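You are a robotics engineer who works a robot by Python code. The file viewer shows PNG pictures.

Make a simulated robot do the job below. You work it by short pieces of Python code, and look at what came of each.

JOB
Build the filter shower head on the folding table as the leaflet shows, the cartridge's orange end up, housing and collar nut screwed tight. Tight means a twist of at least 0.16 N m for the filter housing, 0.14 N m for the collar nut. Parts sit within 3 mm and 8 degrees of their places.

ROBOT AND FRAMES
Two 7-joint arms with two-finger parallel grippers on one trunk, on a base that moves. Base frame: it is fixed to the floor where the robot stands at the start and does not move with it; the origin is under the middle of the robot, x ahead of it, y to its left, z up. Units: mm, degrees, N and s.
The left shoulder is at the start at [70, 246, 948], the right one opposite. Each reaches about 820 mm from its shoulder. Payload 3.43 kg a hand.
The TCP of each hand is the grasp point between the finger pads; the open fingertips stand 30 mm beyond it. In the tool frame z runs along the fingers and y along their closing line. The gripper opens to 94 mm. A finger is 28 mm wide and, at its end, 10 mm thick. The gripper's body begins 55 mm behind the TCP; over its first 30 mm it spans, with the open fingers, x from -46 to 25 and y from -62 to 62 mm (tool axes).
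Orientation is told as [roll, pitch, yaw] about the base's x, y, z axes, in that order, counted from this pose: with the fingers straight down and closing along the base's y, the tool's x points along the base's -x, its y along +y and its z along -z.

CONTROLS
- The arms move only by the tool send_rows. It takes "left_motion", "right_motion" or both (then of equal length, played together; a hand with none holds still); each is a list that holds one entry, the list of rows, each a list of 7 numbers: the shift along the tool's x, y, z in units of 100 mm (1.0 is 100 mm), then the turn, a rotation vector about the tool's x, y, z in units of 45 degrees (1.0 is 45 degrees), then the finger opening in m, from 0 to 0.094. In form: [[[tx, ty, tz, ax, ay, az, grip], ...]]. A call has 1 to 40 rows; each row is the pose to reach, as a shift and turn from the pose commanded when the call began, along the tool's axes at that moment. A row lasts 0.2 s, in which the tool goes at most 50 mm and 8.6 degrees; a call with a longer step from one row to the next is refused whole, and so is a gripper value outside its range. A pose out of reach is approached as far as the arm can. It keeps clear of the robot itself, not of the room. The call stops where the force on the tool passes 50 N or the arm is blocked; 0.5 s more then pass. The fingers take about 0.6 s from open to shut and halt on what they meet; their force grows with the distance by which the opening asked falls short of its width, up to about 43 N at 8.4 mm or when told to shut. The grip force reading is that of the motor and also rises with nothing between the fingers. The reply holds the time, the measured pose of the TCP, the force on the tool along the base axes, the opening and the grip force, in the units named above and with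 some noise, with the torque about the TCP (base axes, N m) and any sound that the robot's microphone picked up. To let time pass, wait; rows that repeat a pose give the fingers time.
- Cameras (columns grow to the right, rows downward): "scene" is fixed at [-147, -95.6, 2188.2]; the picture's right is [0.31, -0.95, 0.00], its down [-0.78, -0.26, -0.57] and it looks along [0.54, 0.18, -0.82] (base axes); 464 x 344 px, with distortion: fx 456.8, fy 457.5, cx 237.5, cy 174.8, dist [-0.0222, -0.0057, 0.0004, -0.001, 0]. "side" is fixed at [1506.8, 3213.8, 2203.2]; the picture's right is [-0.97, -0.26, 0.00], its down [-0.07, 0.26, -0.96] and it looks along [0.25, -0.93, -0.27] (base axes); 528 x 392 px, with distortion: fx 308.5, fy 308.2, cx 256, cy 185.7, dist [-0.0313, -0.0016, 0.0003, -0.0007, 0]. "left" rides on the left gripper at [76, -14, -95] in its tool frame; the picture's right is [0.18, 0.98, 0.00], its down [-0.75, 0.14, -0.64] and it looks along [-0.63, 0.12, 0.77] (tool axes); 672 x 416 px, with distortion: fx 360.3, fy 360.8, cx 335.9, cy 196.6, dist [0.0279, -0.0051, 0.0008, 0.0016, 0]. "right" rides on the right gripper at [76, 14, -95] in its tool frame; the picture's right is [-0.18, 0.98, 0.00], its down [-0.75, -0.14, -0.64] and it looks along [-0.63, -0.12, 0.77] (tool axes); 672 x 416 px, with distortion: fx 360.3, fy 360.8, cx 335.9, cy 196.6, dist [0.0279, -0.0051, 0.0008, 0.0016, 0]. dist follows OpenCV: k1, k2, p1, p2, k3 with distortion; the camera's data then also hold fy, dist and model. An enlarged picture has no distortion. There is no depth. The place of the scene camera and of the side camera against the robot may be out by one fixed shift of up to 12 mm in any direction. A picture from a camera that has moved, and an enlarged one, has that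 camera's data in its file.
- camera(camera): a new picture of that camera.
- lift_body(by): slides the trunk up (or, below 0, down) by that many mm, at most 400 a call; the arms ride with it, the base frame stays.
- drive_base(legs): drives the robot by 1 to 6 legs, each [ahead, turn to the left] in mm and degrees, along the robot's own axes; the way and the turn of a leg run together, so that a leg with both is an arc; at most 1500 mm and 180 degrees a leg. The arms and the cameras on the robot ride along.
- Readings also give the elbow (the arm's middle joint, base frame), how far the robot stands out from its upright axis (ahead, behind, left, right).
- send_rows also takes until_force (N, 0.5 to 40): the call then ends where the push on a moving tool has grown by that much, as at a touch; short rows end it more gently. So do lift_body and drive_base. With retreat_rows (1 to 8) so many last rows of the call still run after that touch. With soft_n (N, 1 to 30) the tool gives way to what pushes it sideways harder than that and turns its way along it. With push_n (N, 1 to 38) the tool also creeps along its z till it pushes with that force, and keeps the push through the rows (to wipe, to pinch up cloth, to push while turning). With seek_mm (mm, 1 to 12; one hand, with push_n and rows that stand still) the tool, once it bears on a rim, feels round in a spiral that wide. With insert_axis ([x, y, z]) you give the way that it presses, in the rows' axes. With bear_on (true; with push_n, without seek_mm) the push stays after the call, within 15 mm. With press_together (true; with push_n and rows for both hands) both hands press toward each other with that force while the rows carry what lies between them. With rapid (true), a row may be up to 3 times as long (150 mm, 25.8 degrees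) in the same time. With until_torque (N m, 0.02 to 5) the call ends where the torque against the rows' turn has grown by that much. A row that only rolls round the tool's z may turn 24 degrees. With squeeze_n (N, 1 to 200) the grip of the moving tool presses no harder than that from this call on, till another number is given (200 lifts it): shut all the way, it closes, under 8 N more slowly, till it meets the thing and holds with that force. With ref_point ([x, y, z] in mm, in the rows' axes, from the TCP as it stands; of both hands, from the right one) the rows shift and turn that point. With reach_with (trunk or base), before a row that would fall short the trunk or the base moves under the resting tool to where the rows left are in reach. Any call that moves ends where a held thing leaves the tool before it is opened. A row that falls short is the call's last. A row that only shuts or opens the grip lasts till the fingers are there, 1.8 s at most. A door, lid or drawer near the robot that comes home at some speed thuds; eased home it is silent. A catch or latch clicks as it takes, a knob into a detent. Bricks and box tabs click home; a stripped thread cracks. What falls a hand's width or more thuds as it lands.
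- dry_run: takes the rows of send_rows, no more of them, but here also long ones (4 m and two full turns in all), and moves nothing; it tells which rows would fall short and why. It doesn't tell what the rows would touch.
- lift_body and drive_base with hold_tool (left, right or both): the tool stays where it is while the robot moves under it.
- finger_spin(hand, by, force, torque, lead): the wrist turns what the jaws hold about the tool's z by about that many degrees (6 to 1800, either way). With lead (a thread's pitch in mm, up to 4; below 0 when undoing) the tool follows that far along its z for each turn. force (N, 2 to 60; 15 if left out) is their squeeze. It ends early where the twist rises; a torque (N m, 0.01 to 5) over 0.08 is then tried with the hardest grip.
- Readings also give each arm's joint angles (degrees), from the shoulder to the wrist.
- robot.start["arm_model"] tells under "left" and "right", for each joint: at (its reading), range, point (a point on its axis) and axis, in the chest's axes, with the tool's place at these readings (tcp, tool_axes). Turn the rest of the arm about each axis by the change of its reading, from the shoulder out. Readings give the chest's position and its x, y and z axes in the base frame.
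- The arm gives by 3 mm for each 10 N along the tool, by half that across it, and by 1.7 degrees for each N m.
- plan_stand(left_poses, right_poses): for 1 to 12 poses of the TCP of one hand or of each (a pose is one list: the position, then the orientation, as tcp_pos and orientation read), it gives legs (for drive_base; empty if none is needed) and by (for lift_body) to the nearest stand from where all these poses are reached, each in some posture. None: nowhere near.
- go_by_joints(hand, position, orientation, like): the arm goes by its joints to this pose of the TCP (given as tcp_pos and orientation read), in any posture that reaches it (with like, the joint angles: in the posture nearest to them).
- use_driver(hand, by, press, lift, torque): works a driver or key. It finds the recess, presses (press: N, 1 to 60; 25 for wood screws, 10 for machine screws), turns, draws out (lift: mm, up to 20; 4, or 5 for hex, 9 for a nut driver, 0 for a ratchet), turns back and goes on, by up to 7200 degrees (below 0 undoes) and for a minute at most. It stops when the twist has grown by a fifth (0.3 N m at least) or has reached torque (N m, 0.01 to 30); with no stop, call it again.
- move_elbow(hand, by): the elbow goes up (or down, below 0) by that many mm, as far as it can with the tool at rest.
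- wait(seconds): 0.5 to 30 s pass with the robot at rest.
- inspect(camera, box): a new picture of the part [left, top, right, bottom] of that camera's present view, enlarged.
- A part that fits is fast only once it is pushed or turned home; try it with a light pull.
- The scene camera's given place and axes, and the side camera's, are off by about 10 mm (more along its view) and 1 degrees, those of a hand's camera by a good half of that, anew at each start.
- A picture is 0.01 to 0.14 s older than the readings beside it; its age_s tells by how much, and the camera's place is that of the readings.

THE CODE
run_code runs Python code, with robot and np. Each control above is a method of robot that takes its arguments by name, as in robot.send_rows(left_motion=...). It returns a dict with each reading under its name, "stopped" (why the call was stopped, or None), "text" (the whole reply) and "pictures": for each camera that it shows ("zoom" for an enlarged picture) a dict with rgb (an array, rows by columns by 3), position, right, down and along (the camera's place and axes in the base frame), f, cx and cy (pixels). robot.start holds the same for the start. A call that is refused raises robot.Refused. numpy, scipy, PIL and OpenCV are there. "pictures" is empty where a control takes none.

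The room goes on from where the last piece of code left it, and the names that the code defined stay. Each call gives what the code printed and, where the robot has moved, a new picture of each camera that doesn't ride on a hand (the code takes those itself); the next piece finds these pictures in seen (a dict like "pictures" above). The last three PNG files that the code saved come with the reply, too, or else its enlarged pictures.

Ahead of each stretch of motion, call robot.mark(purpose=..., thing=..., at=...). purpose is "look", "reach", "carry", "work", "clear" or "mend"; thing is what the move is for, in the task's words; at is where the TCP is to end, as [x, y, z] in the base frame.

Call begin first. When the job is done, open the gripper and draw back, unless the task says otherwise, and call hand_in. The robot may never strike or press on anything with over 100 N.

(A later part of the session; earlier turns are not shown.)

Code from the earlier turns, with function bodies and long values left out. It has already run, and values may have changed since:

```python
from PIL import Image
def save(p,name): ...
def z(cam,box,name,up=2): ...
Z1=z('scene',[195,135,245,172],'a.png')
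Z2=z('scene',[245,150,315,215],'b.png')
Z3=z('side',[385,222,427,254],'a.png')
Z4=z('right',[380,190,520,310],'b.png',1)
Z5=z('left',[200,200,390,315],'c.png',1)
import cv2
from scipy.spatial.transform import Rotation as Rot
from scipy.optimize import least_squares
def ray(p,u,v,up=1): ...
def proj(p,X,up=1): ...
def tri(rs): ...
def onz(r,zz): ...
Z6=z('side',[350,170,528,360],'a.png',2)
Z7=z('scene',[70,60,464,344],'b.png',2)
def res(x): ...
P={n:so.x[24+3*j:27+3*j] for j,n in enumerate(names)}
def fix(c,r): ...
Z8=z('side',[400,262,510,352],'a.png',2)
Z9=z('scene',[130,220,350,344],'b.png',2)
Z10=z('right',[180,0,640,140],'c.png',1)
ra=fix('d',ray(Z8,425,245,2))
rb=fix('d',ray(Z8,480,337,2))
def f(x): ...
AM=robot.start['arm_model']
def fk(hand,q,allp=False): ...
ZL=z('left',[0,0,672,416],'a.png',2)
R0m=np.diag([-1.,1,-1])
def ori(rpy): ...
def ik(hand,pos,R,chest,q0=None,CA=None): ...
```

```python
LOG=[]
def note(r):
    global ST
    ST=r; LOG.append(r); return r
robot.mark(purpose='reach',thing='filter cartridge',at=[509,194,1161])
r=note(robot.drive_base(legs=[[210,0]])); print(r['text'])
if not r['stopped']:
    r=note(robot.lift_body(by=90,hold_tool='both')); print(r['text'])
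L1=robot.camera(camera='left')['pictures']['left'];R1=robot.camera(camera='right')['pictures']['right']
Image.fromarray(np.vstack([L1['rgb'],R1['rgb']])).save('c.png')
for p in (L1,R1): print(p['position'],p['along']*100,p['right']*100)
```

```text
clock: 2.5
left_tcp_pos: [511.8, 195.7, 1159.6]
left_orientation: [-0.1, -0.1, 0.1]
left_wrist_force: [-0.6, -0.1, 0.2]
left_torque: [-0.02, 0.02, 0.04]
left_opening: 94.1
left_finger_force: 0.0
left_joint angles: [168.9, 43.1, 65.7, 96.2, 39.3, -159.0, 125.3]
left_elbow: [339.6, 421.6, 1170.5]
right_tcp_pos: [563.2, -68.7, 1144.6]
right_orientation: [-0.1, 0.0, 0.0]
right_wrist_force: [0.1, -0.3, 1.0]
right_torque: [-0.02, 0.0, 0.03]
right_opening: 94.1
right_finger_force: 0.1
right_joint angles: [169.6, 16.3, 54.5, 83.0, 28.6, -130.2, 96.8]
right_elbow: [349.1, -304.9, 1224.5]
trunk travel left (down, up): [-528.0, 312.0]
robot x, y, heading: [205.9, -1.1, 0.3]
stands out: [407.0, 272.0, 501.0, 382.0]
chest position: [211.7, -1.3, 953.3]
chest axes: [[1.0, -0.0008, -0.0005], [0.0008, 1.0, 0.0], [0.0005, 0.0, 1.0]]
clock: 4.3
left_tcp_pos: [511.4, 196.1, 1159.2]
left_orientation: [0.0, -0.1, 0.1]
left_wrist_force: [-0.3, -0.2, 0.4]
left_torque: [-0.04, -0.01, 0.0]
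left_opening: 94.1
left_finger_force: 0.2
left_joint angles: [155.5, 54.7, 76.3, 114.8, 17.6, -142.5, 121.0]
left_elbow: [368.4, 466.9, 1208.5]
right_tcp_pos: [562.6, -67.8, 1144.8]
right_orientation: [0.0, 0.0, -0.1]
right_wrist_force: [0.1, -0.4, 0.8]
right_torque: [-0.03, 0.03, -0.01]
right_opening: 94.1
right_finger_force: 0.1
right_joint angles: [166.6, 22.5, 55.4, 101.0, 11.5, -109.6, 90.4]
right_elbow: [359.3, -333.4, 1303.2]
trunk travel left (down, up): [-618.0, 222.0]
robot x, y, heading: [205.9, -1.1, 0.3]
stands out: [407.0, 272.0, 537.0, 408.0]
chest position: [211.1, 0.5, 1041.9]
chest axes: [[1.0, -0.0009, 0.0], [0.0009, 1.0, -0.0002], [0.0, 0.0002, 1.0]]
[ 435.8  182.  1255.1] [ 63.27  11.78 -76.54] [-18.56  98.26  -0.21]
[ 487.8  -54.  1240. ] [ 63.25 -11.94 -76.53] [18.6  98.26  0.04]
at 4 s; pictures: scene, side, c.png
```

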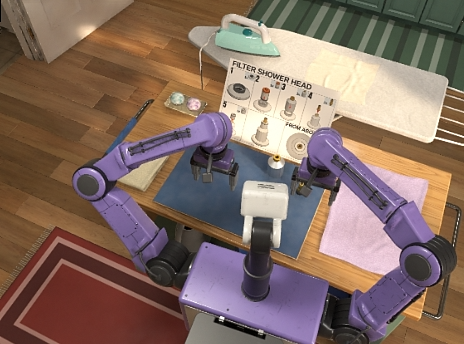

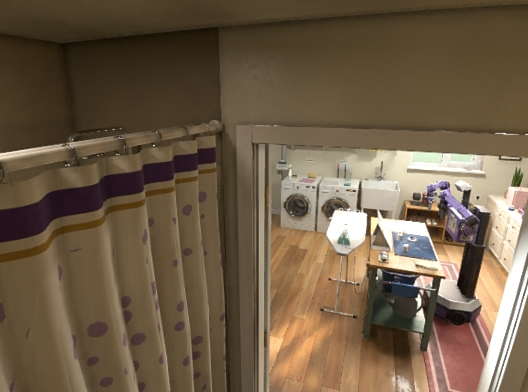

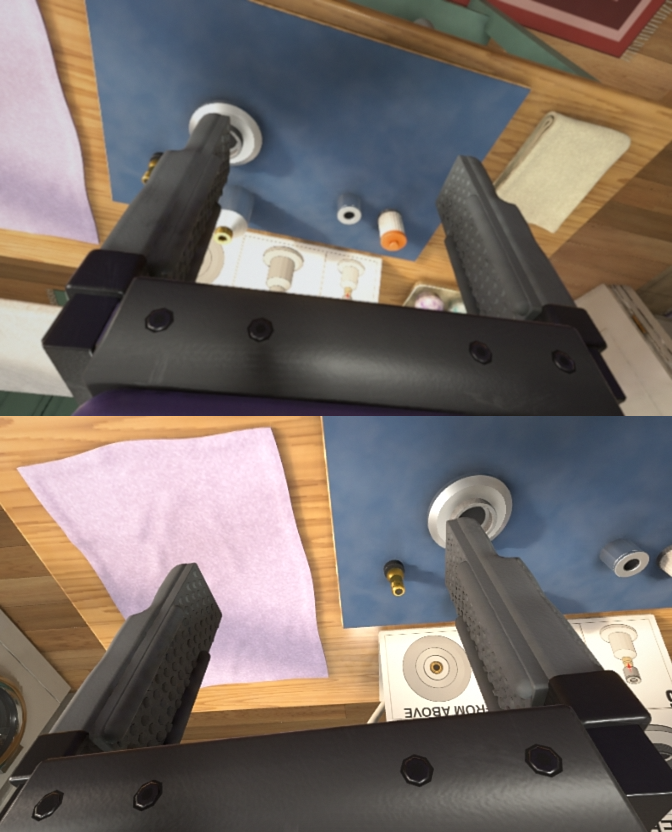

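```python
def zz_(cam,box): return robot.inspect(camera=cam,box=[int(round(b)) for b in box])['pictures']['zoom']
def sheet(ps,name,cols=2):
    ims=[p['rgb'] if isinstance(p,dict) else p for p in ps]
    h=max(i.shape[0] for i in ims);w=max(i.shape[1] for i in ims)
    rows=(len(ims)+cols-1)//cols; A=np.zeros((rows*h,cols*w,3),np.uint8)
    for k,i in enumerate(ims): A[(k//cols)*h:(k//cols)*h+i.shape[0],(k%cols)*w:(k%cols)*w+i.shape[1]]=i
    Image.fromarray(A).save(name)
L1a=zz_('left',[318,185,438,265]); L1b=zz_('left',[170,180,282,250]); L1c=zz_('left',[170,98,282,168]); L1d=zz_('left',[80,145,192,215])
R1a=zz_('right',[325,140,445,220]); R1b=zz_('right',[560,110,672,180]); R1c=zz_('right',[405,53,535,137]); R1d=zz_('right',[370,205,500,290])
sheet([L1a,L1b,L1c,L1d],'a.png'); sheet([R1a,R1b,R1c,R1d],'b.png')
```

```text
at 4 s; pictures: a.png, b.png
```

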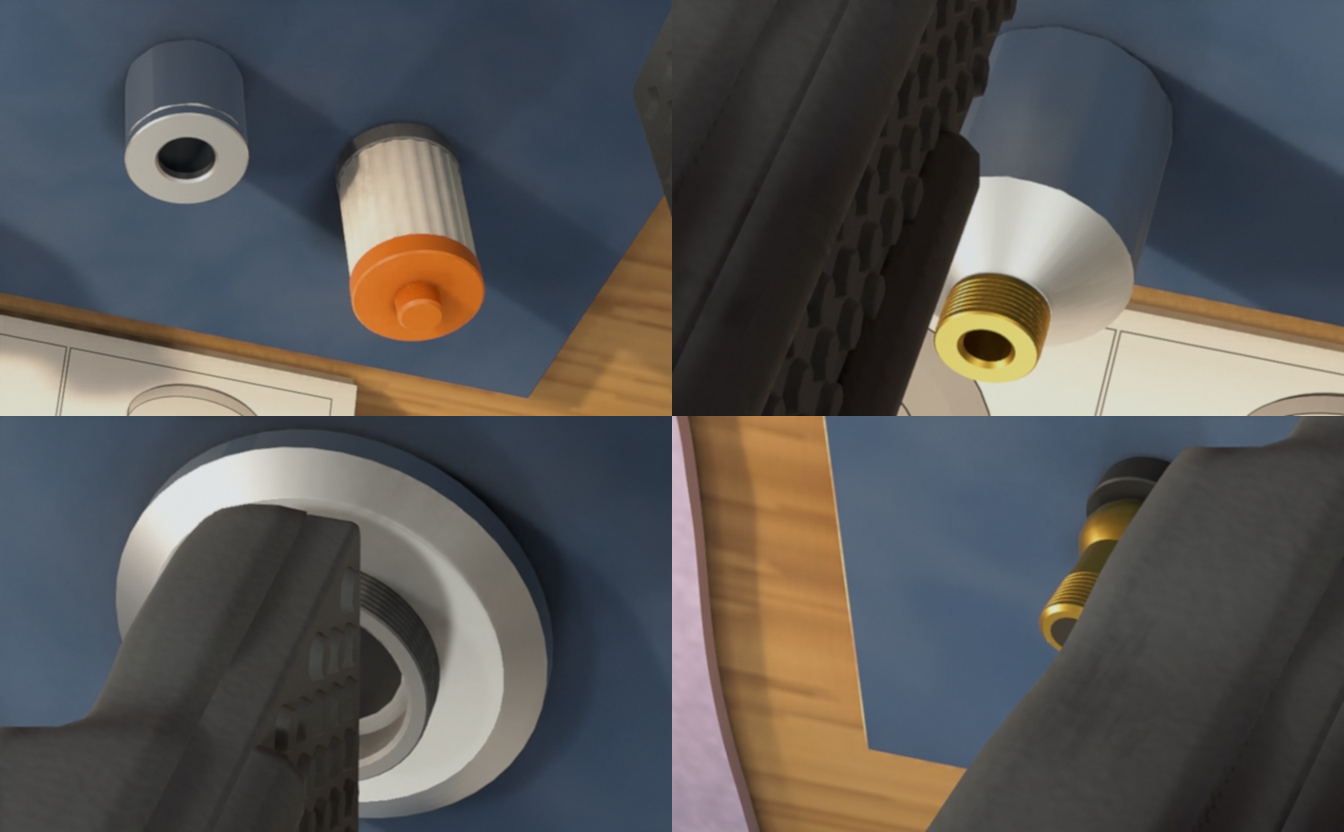

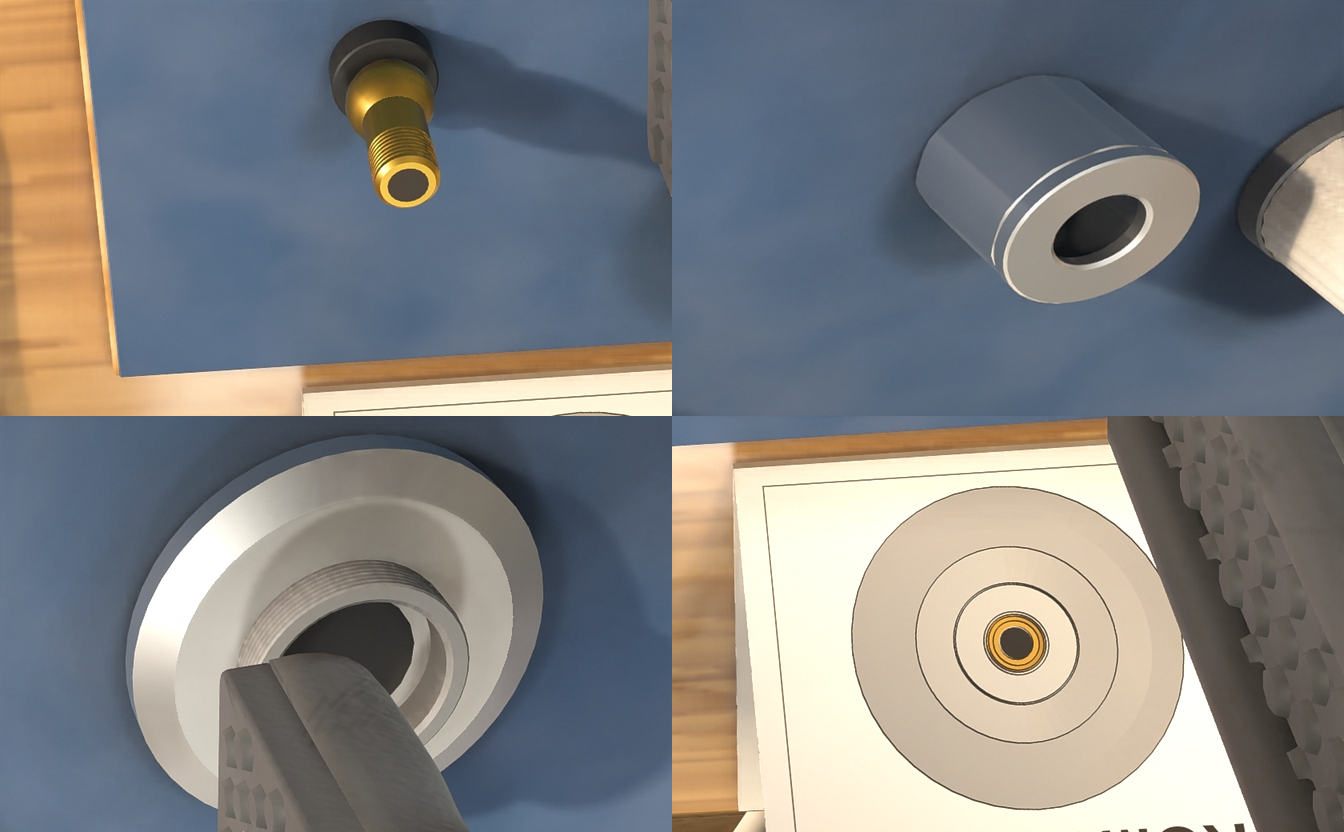

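```python
FLa=zz_('left',[140,105,300,205]); FLb=zz_('left',[385,145,545,245]); FRa=zz_('right',[115,135,275,235]); FRb=zz_('right',[385,90,545,190])
def brighten(p,g=0.55): return (255*(p['rgb']/255.)**g).astype(np.uint8)
def tool_of(p,hand):
    # nominal tool pose from the camera's data
    s=1 if hand=='left' else -1
    al=np.array([-0.6325,0.1185*s,0.7654]); rt=np.array([0.1852*s,0.9827,0]); 
    al/=np.linalg.norm(al); rt-=al*(rt@al); rt/=np.linalg.norm(rt); dn=np.cross(al,rt)
    Mc=np.array([rt,dn,al]).T
    Mw=Rot.from_matrix(np.array([p['right'],p['down'],p['along']]).T).as_matrix()
    R=Mw@Mc.T; return p['position']-R@np.array([76,-14*s,-95]),R
ims=[]
for p,h in ((FLa,'left'),(FLb,'left'),(FRa,'right'),(FRb,'right')):
    t,R=tool_of(p,h); im=brighten(p,0.6 if h=='left' else 0.9).copy(); print(t,Rot.from_matrix(R@R0m).as_euler('xyz',degrees=True))
    for sx in (-14,14):
        for sy in (-47,47):
            u,v=proj(p,t+R@np.array([sx,sy,30]))[0]; cv2.circle(im,(int(u),int(v)),3,(255,0,0),-1)
    ims.append(im)
sheet(ims,'a.png')
```

```text
[ 511.82  195.91 1160.1 ] [-0.09 -0.02  0.05]
[ 511.82  195.91 1160.1 ] [-0.09 -0.02  0.05]
[ 563.8   -68.11 1145.02] [-0.01 -0.01 -0.07]
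[ 563.8   -68.11 1145.02] [-0.01 -0.01 -0.07]
at 4 s; pictures: a.png
```

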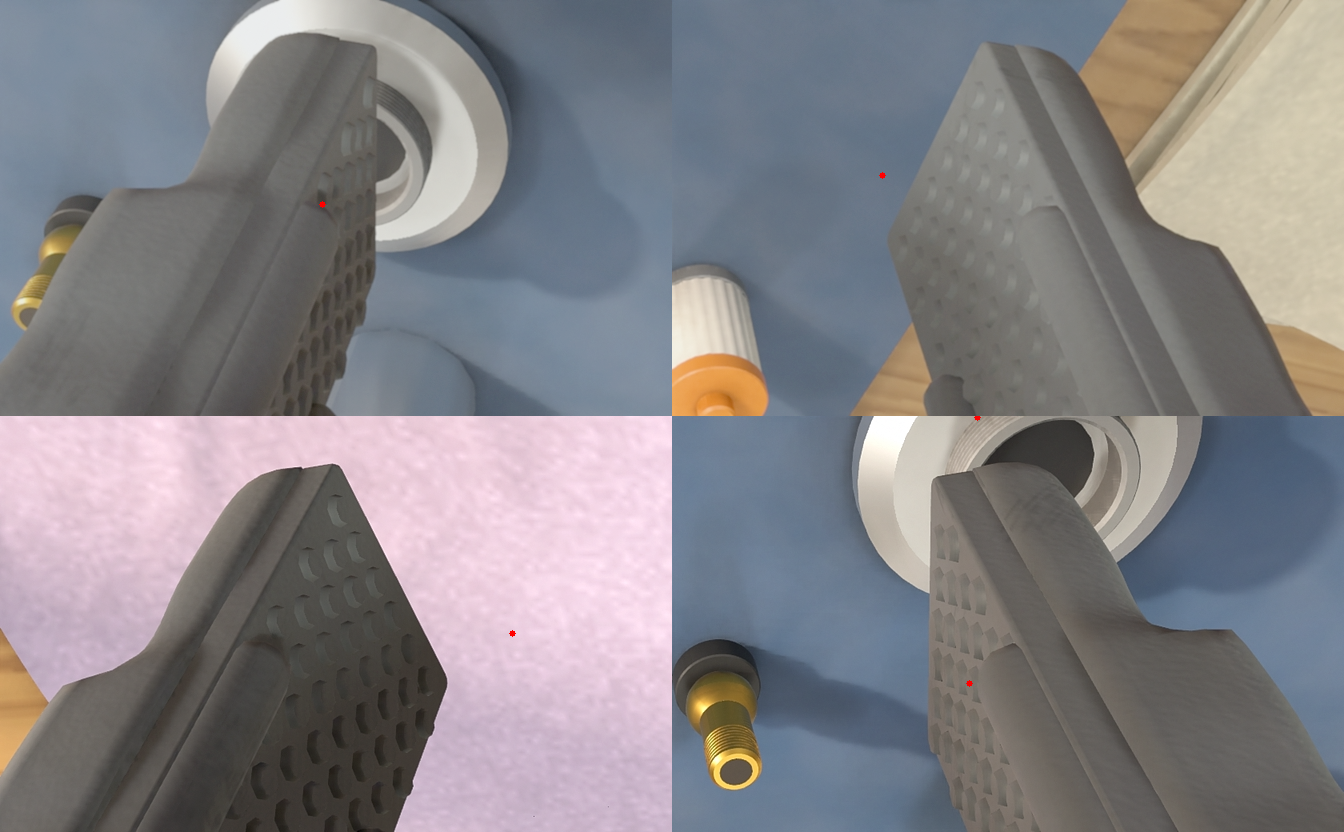

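```python
def Mc_(hand):
    s=1 if hand=='left' else -1
    al=np.array([-0.6325,0.1185*s,0.7654]); rt=np.array([0.1852*s,0.9827,0]); 
    al/=np.linalg.norm(al); rt-=al*(rt@al); rt/=np.linalg.norm(rt); dn=np.cross(al,rt)
    return np.array([rt,dn,al]).T, np.array([76.,-14*s,-95])
MC={h:Mc_(h) for h in ('left','right')}
def nrm(p,u,v,up=1):
    u=(np.asarray(u,float)+0.5)/up-0.5; v=(np.asarray(v,float)+0.5)/up-0.5
    if 'dist' in p:
        K=np.array([[p['f'],0,p['cx']],[0,p['fy'],p['cy']],[0,0,1]])
        return cv2.undistortPoints(np.c_[u,v].reshape(-1,1,2),K,np.array(p['dist']))[:,0]
    return np.c_[(u-p['cx'])/p['f'],(v-p['cy'])/p['f']]
VIEWS={}
def view(cam,p):
    key=(cam,)+tuple(np.round(p['position'],1))
    if key not in VIEWS:
        VIEWS[key]=tool_of(p,cam) if cam in MC else (np.array(p['position'],float),Rot.from_matrix(np.array([p['right'],p['down'],p['along']]).T).as_matrix())
    return key
PAR={c:np.zeros(6) for c in ('left','right','scene','side')}
PAR['fing']=np.array([13.,47,30])
def rv(d): return Rot.from_rotvec(np.radians(d)).as_matrix()
def camtool(cam,PAR):
    e=PAR[cam]; return MC[cam][1]+e[:3], rv(e[3:])@MC[cam][0]
def campose(key,PAR):
    cam=key[0]; t,R=VIEWS[key]
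    if cam in MC:
        n=PAR.get(key,np.zeros(6)); t=t+n[:3]; R=rv(n[3:])@R
        o,M=camtool(cam,PAR); return t+R@o,R@M
    e=PAR[cam]; return t+e[:3],rv(e[3:])@R
PTS=[]; CIRC=[]; FING=[]
def addp(name,cam,p,u,v,up=1,sig=1.5):
    k=view(cam,p); PTS.append((name,k,nrm(p,u,v,up)[0],sig/p['f']))
def cray(cam,p,u,v,up=1):
    o,M=campose(view(cam,p),PAR); d=M@np.r_[nrm(p,u,v,up)[0],1]; return o,d/np.linalg.norm(d)
def cproj(cam,p,X):
    o,M=campose(view(cam,p),PAR); c=(np.atleast_2d(X)-o)@M
    if 'dist' in p:
        K=np.array([[p['f'],0,p['cx']],[0,p['fy'],p['cy']],[0,0,1]])
        return cv2.projectPoints(c,np.zeros(3),np.zeros(3),K,np.array(p['dist']))[0][:,0]
    return np.c_[c[:,0]/c[:,2]*p['f']+p['cx'],c[:,1]/c[:,2]*p['f']+p['cy']]
for cam,p,sx,sy,u,v,sg in [('left',FLa,1,-1,376,45,3),('left',FLa,-1,-1,375,274,6),('left',FLb,1,1,310,41,3),('left',FLb,-1,1,215,238,3),
   ('right',FRa,1,-1,338,47,3),('right',FRa,-1,-1,448,266,3),('right',FRb,1,1,260,61,3),('right',FRb,-1,1,257,332,6)]:
    FING.append((cam,sx,sy,nrm(p,u,v)[0],sg/p['f']))
for a in [('ball','scene',Z2,695,357,2,.7),('ball','side',Z3,472,220,2,1),('ball','right',Z4,191,300),('ball','right',R1a,408,184),
 ('plate','scene',Z2,350,476,2,1),('plate','side',Z3,683,378,2,1),('plate','left',Z5,84,176),
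 ('nut','scene',Z1,568,454,2,1),('nut','side',Z3,535,553,2,2),('nut','left',Z5,443,337),('nut','left',L1a,186,158),('nut','right',R1b,1102-672,228),
 ('cart','scene',Z1,241,177,2,1),('cart','side',Z3,524,561,2,1),('cart','left',L1a,420,315),
 ('hous','scene',Z2,431,73,2,.7),('hous','side',Z3,386,235,2,1),('hous','left',L1b,987-672,346),
 ('mBR','scene',Z7,608,291,2,1),('mBR','side',Z3,177,234,2,2),('mBR','right',Z4,31,348),('mBR','right',R1a,121,376),('mBR','left',L1d,869-672,748-416),
 ('mBL','scene',Z7,302,181,2,1),('mBL','side',Z6,453,342,2,1),('mBL','left',L1a,527,397)]:
    addp(*a)
for n in ('ball','plate','nut','cart','hous','mBR','mBL'): PAR['P'+n]=P[n].copy()
PRI={}
def resid(PAR):
    out=[]; CP={k:campose(k,PAR) for k in set([a[1] for a in PTS]+[a[2] for a in CIRC])}
    for n,k,xy,s in PTS:
        o,M=CP[k]; c=(PAR['P'+n]-o)@M; out.append((c[:2]/c[2]-xy)/s)
    for n,cn,k,xy,s in CIRC:
        o,M=CP[k]; C=PAR['P'+n]; dz,rad=PAR['C'+n+cn]
        d=np.c_[xy,np.ones(len(xy))]@M.T; tt=(C[2]+dz-o[2])/d[:,2]; X=o+d*tt[:,None]
        e=X[:,:2]-C[:2]; rr=np.linalg.norm(e,axis=1); nn=e/rr[:,None]
        g=np.sqrt(1+((d[:,:2]*nn).sum(1)/d[:,2])**2)
        out.append((rr-rad)/g/s)
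    for cam,sx,sy,xy,s in FING:
        o,M=camtool(cam,PAR); c=(PAR['fing']*[sx,sy,1]-o)@M; out.append((c[:2]/c[2]-xy)/s)
    out.append((PAR['fing']-[13,47,30])/[2,0.4,0.7])
    for c in ('left','right','scene','side'):
        out.append(PAR[c]/([9]*3+[.6]*3 if c in('scene','side') else [4.5]*3+[.45]*3))
    for k in CP:
        if k[0] in MC:
            far=VIEWS[k][0][0]<400
            out.append(PAR[k]/([2.,2,.7,.08,.08,.15] if far else [.4]*3+[.06]*3))
    for k,(m,s) in PRI.items(): out.append((PAR[k]-m)/s)
    return np.concatenate(out)
def solve(show=True):
    used=set([a[1] for a in PTS]+[a[2] for a in CIRC])
    for k in used:
        if k[0] in MC and k not in PAR: PAR[k]=np.zeros(6)
    keys=list(PAR); sz=np.cumsum([0]+[len(PAR[k]) for k in keys])
    un=lambda x:{k:x[sz[i]:sz[i+1]] for i,k in enumerate(keys)}
    x0=np.concatenate([PAR[k] for k in keys])
    s=least_squares(lambda x:np.r_[resid(un(x)),(x-x0)*1e-3],x0,loss='soft_l1',f_scale=2)
    PAR.update({k:v.copy() for k,v in un(s.x).items()})
    sd=un(np.sqrt(np.diag(np.linalg.inv(s.jac.T@s.jac))))
    if show:
        print('cost',round(s.cost,1),'n',len(s.fun)-len(x0))
        for k in keys:
            if isinstance(k,str): print(k,PAR[k],'+-',sd[k])
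    return s
s=solve(); print(s.fun[:2*len(PTS)+16])
```

```text
cost 13.5 n 119
left [ 9.68 -5.43 -2.43 -0.13  0.19 -0.3 ] +- [0.94 0.63 1.32 0.19 0.25 0.14]
right [ 0.76  5.16  6.62 -0.04  0.01 -0.15] +- [0.9  0.63 1.25 0.19 0.27 0.16]
scene [ 5.11  5.7  -7.26 -0.13 -0.32  0.47] +- [7.19 7.76 6.86 0.25 0.3  0.2 ]
side [-3.09  6.69 -3.45  0.39 -0.28 -0.22] +- [8.39 9.08 8.69 0.18 0.41 0.19]
fing [13.46 46.97 29.87] +- [0.19 0.38 0.69]
Pball [774.94 -20.02 860.29] +- [2.3  1.25 3.53]
Pplate [708.51  76.09 838.19] +- [2.21 1.36 3.48]
Pnut [800.94 270.77 841.68] +- [2.31 1.53 3.31]
Pcart [822.62 346.57 872.86] +- [2.36 1.78 3.02]
Phous [831.72  88.44 895.25] +- [2.38 1.26 3.18]
PmBR [ 874.47 -108.21  806.23] +- [2.78 1.88 4.04]
PmBL [928.17 428.82 804.45] +- [4.2  2.85 4.54]
[ 0.16 -0.27  0.05  0.14  0.27  0.25 -0.13 -0.33 -0.13 -0.29  0.14  0.24 -0.33 -0.08  0.22  0.17  0.33  0.29  0.29  0.14  0.1  -0.07  0.02  0.2  -0.01 -0.11
  0.43  0.45 -0.25  0.21 -0.49  0.67 -0.66 -0.37 -0.15  0.25  0.49 -1.26 -0.17 -1.1  -0.23  0.01  0.05 -0.07  0.2  -0.23  0.55 -0.58 -0.53 -0.85  0.15 -0.2
 -0.07  0.19 -0.08  0.39  0.35 -0.57 -0.28  0.07 -0.13  0.33  0.31  0.26 -0.05  0.12 -0.01 -2.4 ]
at 4 s; pictures: none, as the robot has not moved
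```

```python
from scipy.spatial.transform import Slerp
GR={'left':94.,'right':94.}
def cur(hand): return np.array(ST[hand+'_tcp_pos'],float),ori(ST[hand+'_orientation'])
def row(p0,Rc,p,R,g):
    return list(map(float,np.r_[Rc.T@(p-p0)/100,Rot.from_matrix(Rc.T@R).as_rotvec(degrees=True)/45,np.clip(g,0,94)/1000]))
def curve(pts,rad=30):
    pts=[np.array(p,float) for p in pts]; out=[pts[0]]
    for i in range(1,len(pts)-1):
        a,b,c=pts[i-1:i+2]; la,lc=np.linalg.norm(b-a),np.linalg.norm(c-b)
        ra_=min(rad,la*(0.9 if i==1 else .5)); rc_=min(rad,lc*(0.9 if i==len(pts)-2 else .5))
        A=b+(a-b)/la*ra_; C=b+(c-b)/lc*rc_
        for t in np.linspace(0,1,12): out.append((1-t)**2*A+2*t*(1-t)*b+t*t*C)
    out.append(pts[-1]); out=np.array(out); s=np.r_[0,np.cumsum(np.linalg.norm(np.diff(out,axis=0),axis=1))]
    return out,s
def ease(n):
    t=np.linspace(0,1,n+1); v=np.minimum(1,np.minimum((t[1:]+t[:-1])/2,1-(t[1:]+t[:-1])/2)/0.28); return np.cumsum(v)/v.sum()
def mkrows(hand,pts,R=None,g=None,step=36,n=None,rad=30,start=None):
    p0,Rc=cur(hand) if start is None else start
    R=Rc if R is None else (ori(R) if np.ndim(R)==1 else R)
    c,s=curve([p0]+list(pts),rad); ang=np.degrees(Rot.from_matrix(Rc.T@R).magnitude())
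    if n is None: n=int(max(2,np.ceil(s[-1]/step/0.72),np.ceil(ang/7.5/0.72)))
    g0=GR[hand]; g=g0 if g is None else g; sl=Slerp([0,1],Rot.from_matrix([Rc,R])); rows=[]
    for i,u in enumerate(ease(n)):
        u=min(u,1); p=np.array([np.interp(u*s[-1],s,c[:,k]) for k in range(3)])
        ng=max(1,min(int(abs(g-g0)//6),int(n*0.7)))
        rows.append(row(p0,Rc,p,sl(u).as_matrix(),g0+(g-g0)*min(1,(i+1)/ng)))
    return rows,g
def brief(r,hands=('left',)):
    print('t',r.get('clock'),'stopped:',r['stopped'])
    for h in hands: print(' ',h,r[h+'_tcp_pos'],r[h+'_orientation'],'F',r[h+'_wrist_force'],'T',r[h+'_torque'],'open',r[h+'_opening'],r[h+'_finger_force'],'q',r[h+'_joint angles'])
    known=('clock','left_tcp','left_ori','left_wrist_force:','left_torque:','left_opening','left_finger','left_joint','left_elbow','right_tcp','right_ori','right_wrist_force:','right_torque:','right_opening','right_finger','right_joint','right_elbow','trunk travel','robot x','stands out','chest')
    for l in r['text'].split('\n'):
        if not l.startswith(known): print('  >>',l)
def go(hand,pts,R=None,g=None,step=36,n=None,rad=30,start=None,**kw):
    rows,g=mkrows(hand,pts,R,g,step,n,rad,start)
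    r=note(robot.send_rows(**{hand+'_motion':[rows]},**kw)); GR[hand]=g; brief(r,(hand,)); return r
tgt=[818,344,945]
rows,_=mkrows('left',[[790,330,1000],tgt],[0,0,0],64,rad=60)
print(robot.dry_run(left_motion=[rows])['text'])
robot.mark(purpose='reach',thing='filter cartridge',at=[823,347,863])
go('left',[[790,330,1000],tgt],[0,0,0],64,rad=60)
L2=robot.camera(camera='left')['pictures']['left']; save(L2,'a.png'); print(tool_of(L2,'left'))
```

```text
every row is in reach
t 8.3 stopped: None
  left [819.9, 342.7, 945.1] [-0.1, 0.0, 0.0] F [0.4, -0.3, 0.0] T [0.02, -0.03, 0.0] open 63.9 0.0 q [100.6, 46.0, 88.4, 66.6, -43.4, -122.0, 63.0]
  >> left joints allow a turn about the tool's z of: [260.0, -120.0]
(array([818.23, 344.26, 944.24]), array([[-1.,  0., -0.],
       [ 0.,  1., -0.],
       [ 0., -0., -1.]]))
at 8 s; pictures: scene, side, a.png
```

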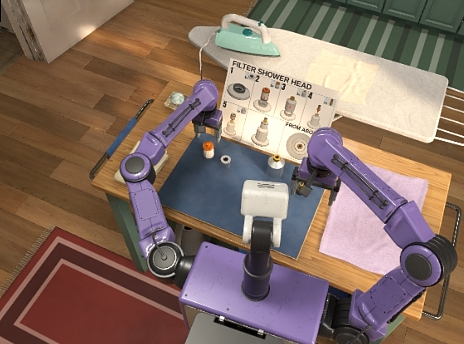

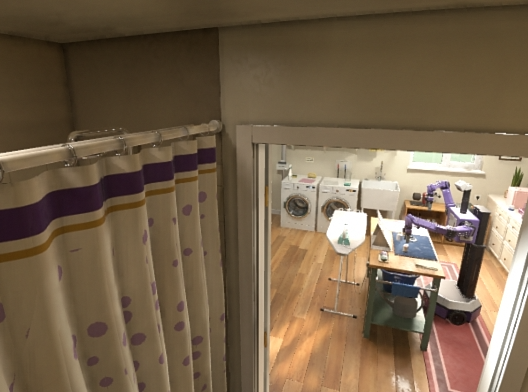

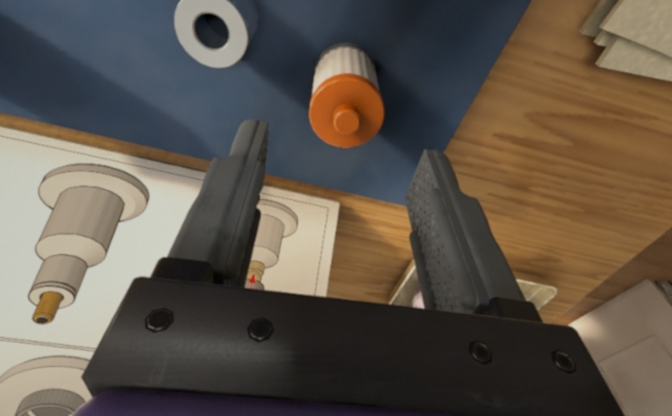

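```python
L2a=zz_('left',[255,35,440,155]); L2b=zz_('left',[150,0,280,82]); L2c=zz_('left',[200,110,360,215]); L2d=zz_('left',[350,140,510,240])
sheet([L2a,L2b,brighten(L2c),brighten(L2d)],'a.png')
print(cproj('left',L2a,PAR['Pcart']),cproj('left',L2b,PAR['Pnut']))
t,R=VIEWS[view('left',L2c)]; print(Rot.from_matrix(R@R0m).as_euler('xyz',degrees=True))
print(cproj('left',L2c,[t+R@np.array([sx*13.46,-31.95,29.9]) for sx in (1,-1)])+[0,416],cproj('left',L2d,[t+R@np.array([sx*13.46,31.95,29.9]) for sx in (1,-1)])+[672,416])
```

```text
[[321.73 313.52]] [[305.34 180.29]]
[-0.02  0.12 -0.08]
[[291.73 465.57]
 [274.01 680.02]] [[985.   452.23]
 [901.61 655.59]]
at 8 s; pictures: a.png
```

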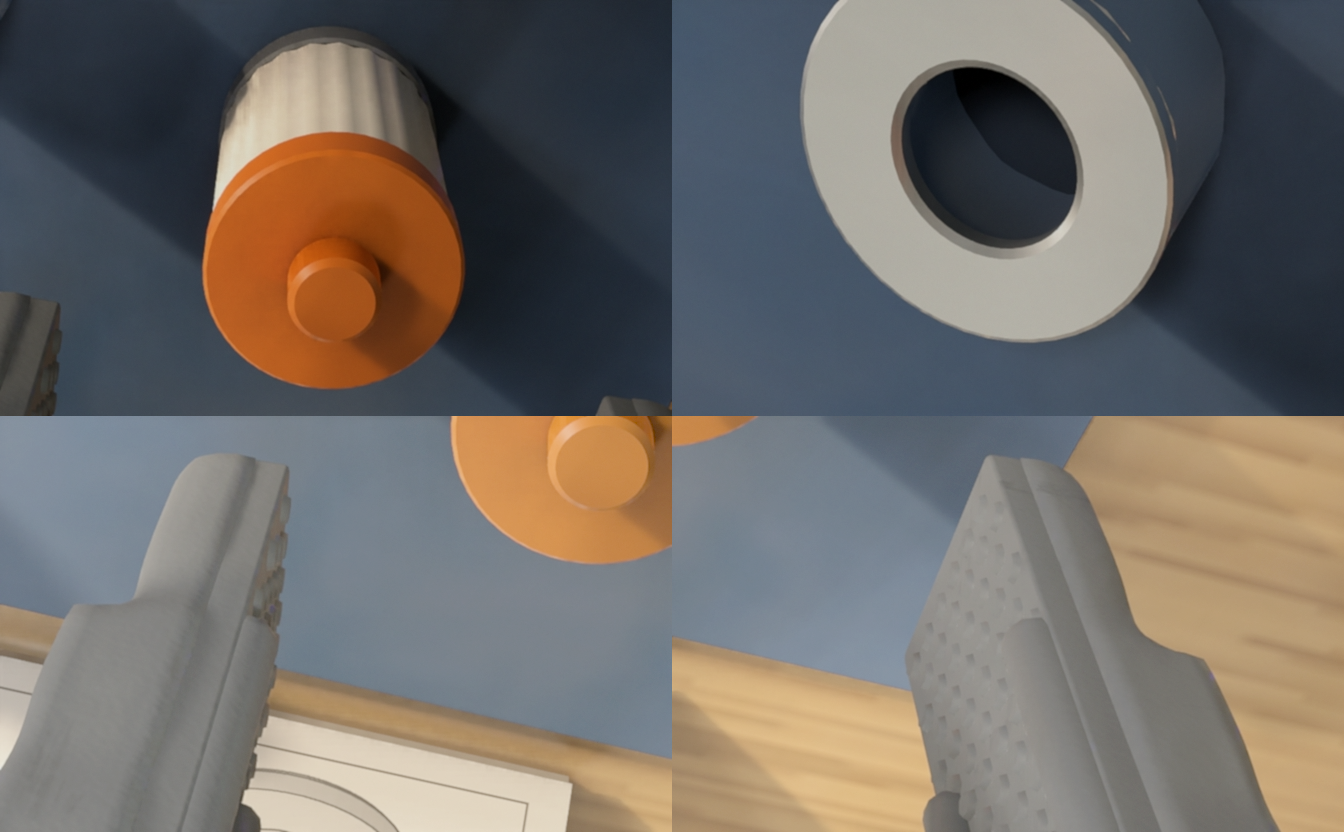

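```python
from scipy.ndimage import map_coordinates, gaussian_filter
addp('cart','left',L2a,335,303); addp('nut','left',L2b,987-672,160); addp('mBL','left',L2d,1000-672,0) if False else None
s=solve()
def circ3(C,rad,a0=0,a1=360,n=72):
    a=np.radians(np.linspace(a0,a1,n,endpoint=(a1-a0)<360)); return np.c_[C[0]+rad*np.cos(a),C[1]+rad*np.sin(a),np.full(n,C[2])]
def overlay(cam,p,circs,g=1.0):
    im=brighten(p,g).copy()
    for C,rad in circs:
        for u,v in cproj(cam,p,circ3(C,rad,n=60)):
            if abs(u)<5000 and abs(v)<5000: cv2.circle(im,(int(round(u*8)),int(round(v*8))),8,(0,255,0),-1,cv2.LINE_AA,3)
    return im
def prof(n,l): return [(PAR['P'+n]+[0,0,dz],r) for dz,r in l]
cartp=[(0,6),(-7,20.3),(-68,20.3)]; nutp=[(0,9),(0,18.8),(-36,18.8)]; housp=[(0,6),(0,12.5),(-11,12.5),(-30,30.5),(-90,30.5)]; platep=[(0,21.3),(0,26.2),(-15,26.2),(-24,49.3),(-33,49.3)]
sheet([overlay('left',L2a,prof('cart',cartp)),overlay('left',L2b,prof('nut',nutp)),overlay('left',L1a,prof('cart',cartp)+prof('nut',nutp)),overlay('left',L1b,prof('hous',housp))],'a.png')
sheet([overlay('left',L1c,prof('plate',platep)),overlay('right',R1c,prof('plate',platep)),overlay('scene',Z2,prof('plate',platep)+prof('hous',housp)),overlay('side',Z3,prof('plate',platep)+prof('hous',housp)+prof('cart',cartp))],'b.png')
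```

```text
cost 15.1 n 129
left [ 9.33 -6.   -2.69 -0.26  0.35 -0.43] +- [0.81 0.43 1.27 0.14 0.14 0.1 ]
right [ 0.53  4.59  6.21 -0.2   0.19 -0.31] +- [0.79 0.48 1.22 0.15 0.18 0.12]
scene [ 4.82  5.83 -7.08 -0.13 -0.28  0.55] +- [6.93 7.61 6.08 0.24 0.29 0.19]
side [-5.12  6.82 -2.23  0.47 -0.04 -0.11] +- [8.45 8.75 8.54 0.17 0.38 0.18]
fing [13.46 47.01 29.88] +- [0.19 0.38 0.69]
Pball [773.68 -18.59 859.91] +- [1.53 0.78 2.52]
Pplate [706.93  77.48 838.24] +- [1.41 0.91 2.46]
Pnut [798.56 271.94 842.32] +- [0.97 0.59 1.93]
Pcart [820.61 348.02 872.8 ] +- [1.25 0.6  2.22]
Phous [830.35  90.   894.78] +- [1.52 0.72 2.3 ]
PmBR [ 873.61 -106.27  804.93] +- [1.85 1.23 2.8 ]
PmBL [925.9  430.46 804.26] +- [3.64 1.99 3.88]
at 8 s; pictures: a.png, b.png
```

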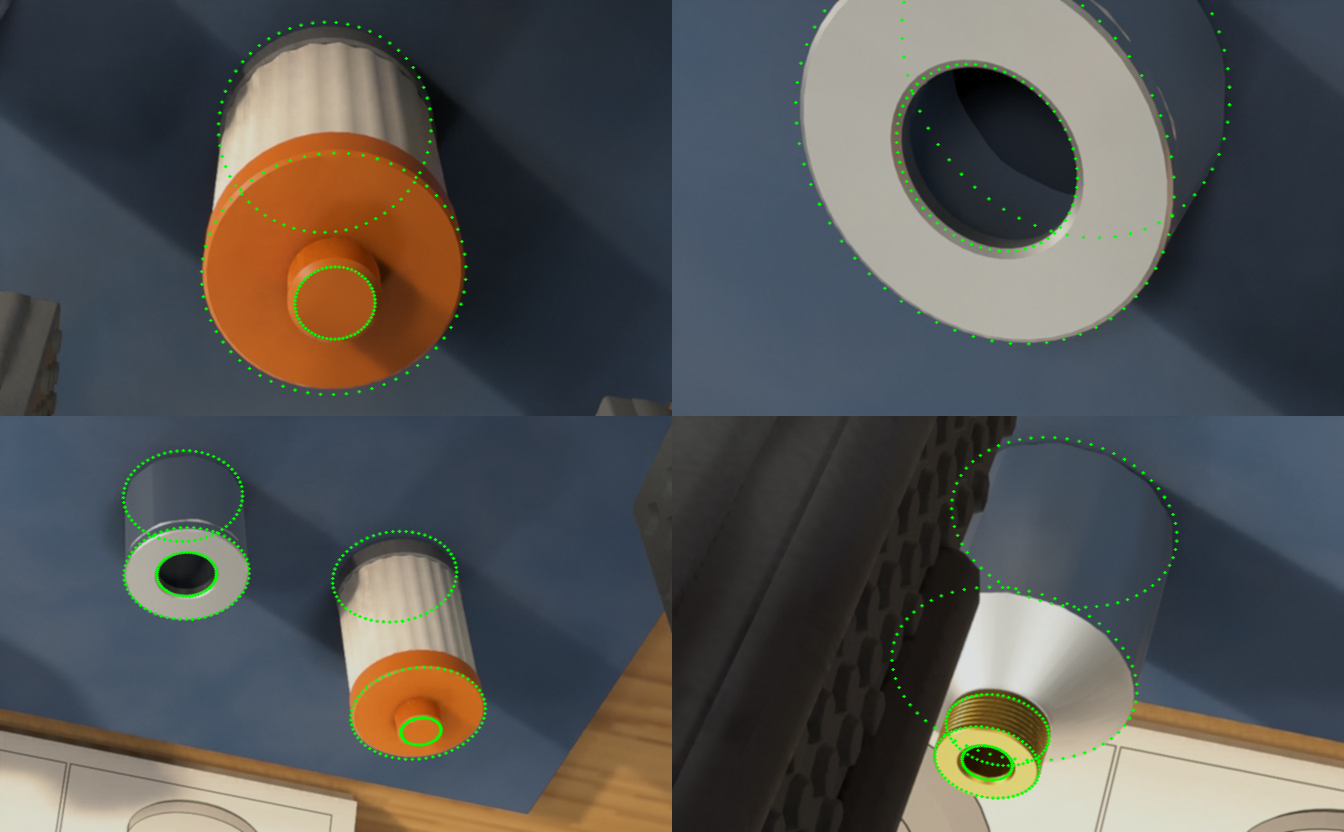

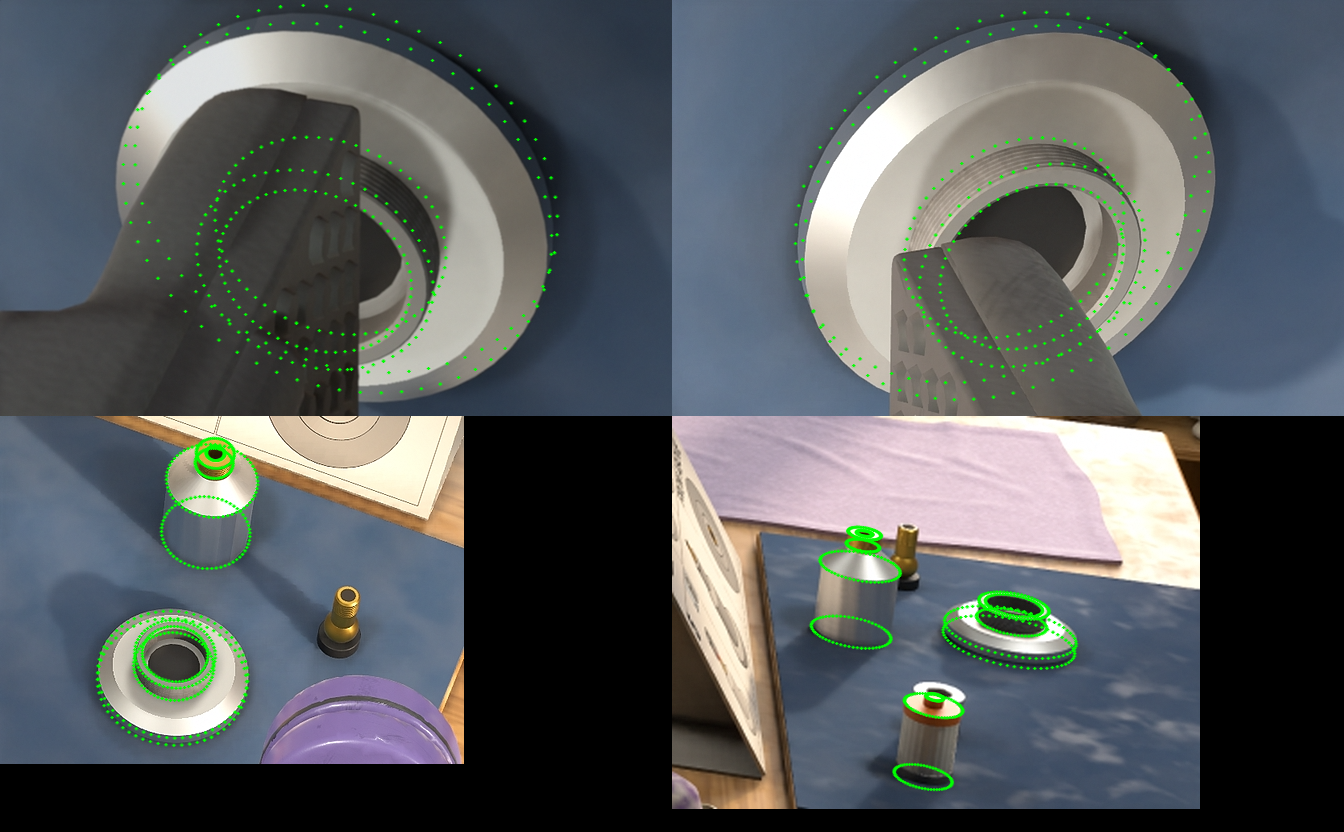

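```python
def toolpose(hand,p):
    k=view(hand,p); t,R=VIEWS[k]; n=PAR.get(k,np.zeros(6)); return t+n[:3],rv(n[3:])@R
t,R=toolpose('left',L2); print(t)
CMD={'left':(t,ori([-0.05,0.05,-0.03]))}
def goc(hand,pts,R=None,g=None,**kw):
    st=CMD.get(hand) or cur(hand)
    r=go(hand,pts,R,g,start=st,**kw)
    if r['stopped']: CMD[hand]=cur(hand)
    else: CMD[hand]=(np.array(pts[-1],float),st[1] if R is None else (ori(R) if np.ndim(R)==1 else R))
    return r
def rpy(R): return Rot.from_matrix(R@R0m).as_euler('xyz',degrees=True)
def snap(hand):
    p=robot.camera(camera=hand)['pictures'][hand]; t,R=tool_of(p,hand); print('cam says',t,rpy(R)); return p
goc('left',[[820.6,348,915],[820.6,348,863]],[0,0,0],None,step=22,rad=20)
L3=snap('left'); save(L3,'a.png')
L3a=zz_('left',[215,65,490,250]); sheet([overlay('left',L3a,prof('cart',[(0,6),(-8,20),(-66,20)])),L3a],'b.png')
```

```text
[818.36 344.13 944.25]
t 10.0 stopped: None
  left [822.3, 347.4, 863.8] [-0.1, 0.0, 0.0] F [0.6, -0.2, -0.1] T [0.02, -0.02, 0.01] open 63.9 0.1 q [92.6, 47.4, 87.7, 68.4, -52.6, -109.9, 56.5]
  >> left joints allow a turn about the tool's z of: [240.0, -120.0]
cam says [821.05 345.2  862.95] [-0.17  0.23 -0.16]
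at 10 s; pictures: scene, side, a.png, b.png
```

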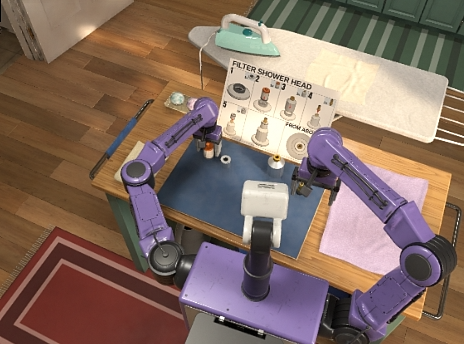

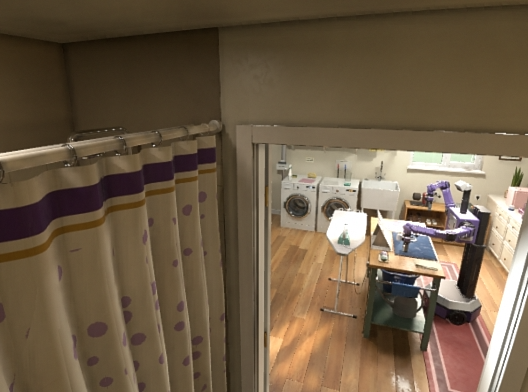

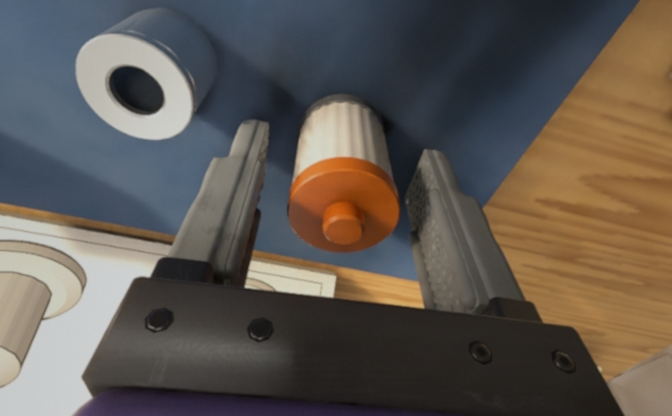

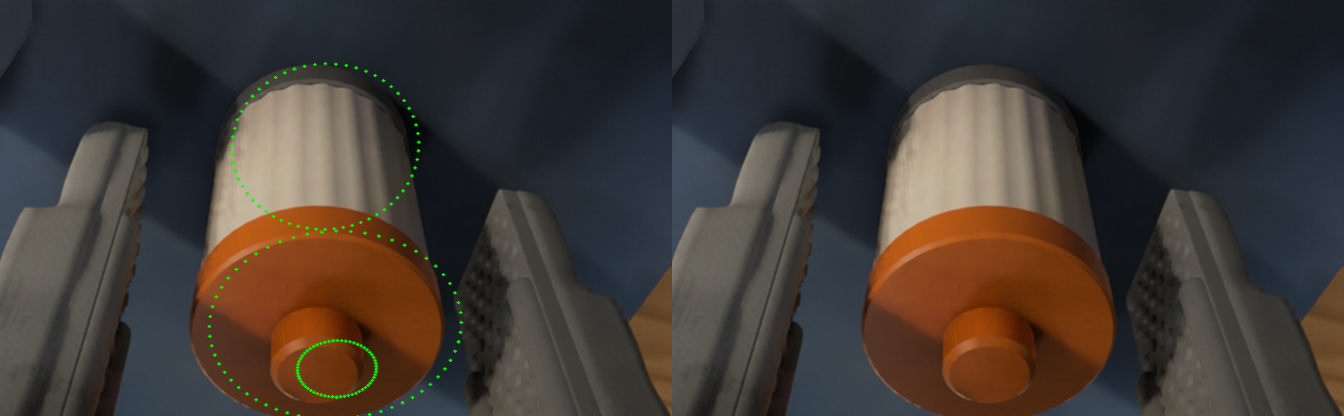

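```python
VSIG={}
def setview(hand,p,pose,sig=(.3,.05)):
    k=view(hand,p); VIEWS[k]=(np.array(pose[0],float),pose[1]); VSIG[k]=np.array([sig[0]]*3+[sig[1]]*3); PAR.pop(k,None); return k
def resid(PAR):
    out=[]; CP={k:campose(k,PAR) for k in set([a[1] for a in PTS]+[a[2] for a in CIRC])}
    for n,k,xy,s in PTS:
        o,M=CP[k]; c=(PAR['P'+n]-o)@M; out.append((c[:2]/c[2]-xy)/s)
    for n,cn,k,xy,s in CIRC:
        o,M=CP[k]; C=PAR['P'+n]; dz,rad=PAR['C'+cn]
        d=np.c_[xy,np.ones(len(xy))]@M.T; tt=(C[2]+dz-o[2])/d[:,2]; X=o+d*tt[:,None]
        e=X[:,:2]-C[:2]; rr=np.linalg.norm(e,axis=1); nn=e/rr[:,None]
        g=np.sqrt(1+((d[:,:2]*nn).sum(1)/d[:,2])**2)
        out.append((rr-rad)/g/s/tt)
    for cam,sx,sy,xy,s in FING:
        o,M=camtool(cam,PAR); c=(PAR['fing']*[sx,sy,1]-o)@M; out.append((c[:2]/c[2]-xy)/s)
    out.append((PAR['fing']-[13,47,30])/[2,0.4,0.7])
    for c in ('left','right','scene','side'):
        out.append(PAR[c]/([9]*3+[.6]*3 if c in('scene','side') else [5]*3+[.45]*3))
    for k in CP:
        if k[0] in MC:
            far=VIEWS[k][0][0]<400
            out.append(PAR[k]/VSIG.get(k,[2.,2,1,.1,.1,.15] if far else [.9]*3+[.1]*3))
    for k,(m,s) in PRI.items(): out.append((PAR[k]-m)/s)
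    return np.concatenate(out)
c2=np.array([818.36,344.13,944.25])
setview('left',L1,(c2-[306.6,147.9,-214.2],ori([-0.05,-0.05,0.07])),(.7,.06))
setview('left',L2,(c2,ori([-0.05,0.05,-0.03])))
setview('left',L3,(CMD['left'][0],ori([-0.05,0.03,-0.02])))
def edges(cam,p,C,rad,arcs=((0,360),),w=5,shift=(0,0),dens=10,mode='any',thr=2.0):
    im=gaussian_filter(p['rgb'].astype(float),(1,1,0)); out=[]
    for a0,a1 in arcs:
        n=max(3,int((a1-a0)/dens)); X=circ3(C,rad,a0,a1,n); uv=cproj(cam,p,X)+shift
        X2=circ3(C,rad,a0+.5,a1+.5,n); tg=cproj(cam,p,X2)+shift-uv; nn=np.c_[tg[:,1],-tg[:,0]]; nn/=np.linalg.norm(nn,axis=1)[:,None]
        c0=cproj(cam,p,C)[0]+shift; nn*=np.sign(((uv-c0)*nn).sum(1))[:,None]
        ts=np.arange(-w,w+.01,.25)
        for q,m in zip(uv,nn):
            Q=q+ts[:,None]*m
            if Q.min()<2 or Q[:,0].max()>im.shape[1]-3 or Q[:,1].max()>im.shape[0]-3: continue
            v=np.array([map_coordinates(im[...,c],[Q[:,1],Q[:,0]],order=1) for c in range(3)]); gr=gaussian_filter(np.gradient(v,axis=1)*4,(0,2))
            sc=np.linalg.norm(gr,axis=0) if mode=='any' else gr.sum(0)/1.73*(1 if mode=='out+' else -1)
            i=sc.argmax()
            if 1<i<len(ts)-2 and sc[i]>thr: out.append(Q[i])
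    return np.array(out)
def dots(im,pts,col=(255,0,0)):
    for u,v in pts: cv2.circle(im,(int(round(u*8)),int(round(v*8))),12,col,-1,cv2.LINE_AA,3)
    return im
L3b=zz_('left',[40,0,280,150]); L3a=zz_('left',[205,85,485,260])
sheet([overlay('left',L3a,prof('cart',[(0,6),(-8,20),(-66,20)])),overlay('left',L3b,prof('nut',[(0,9.5),(-.7,18.5),(-35,18.5)])),L3a,L3b],'b.png')
```

```text
at 10 s; pictures: b.png
```

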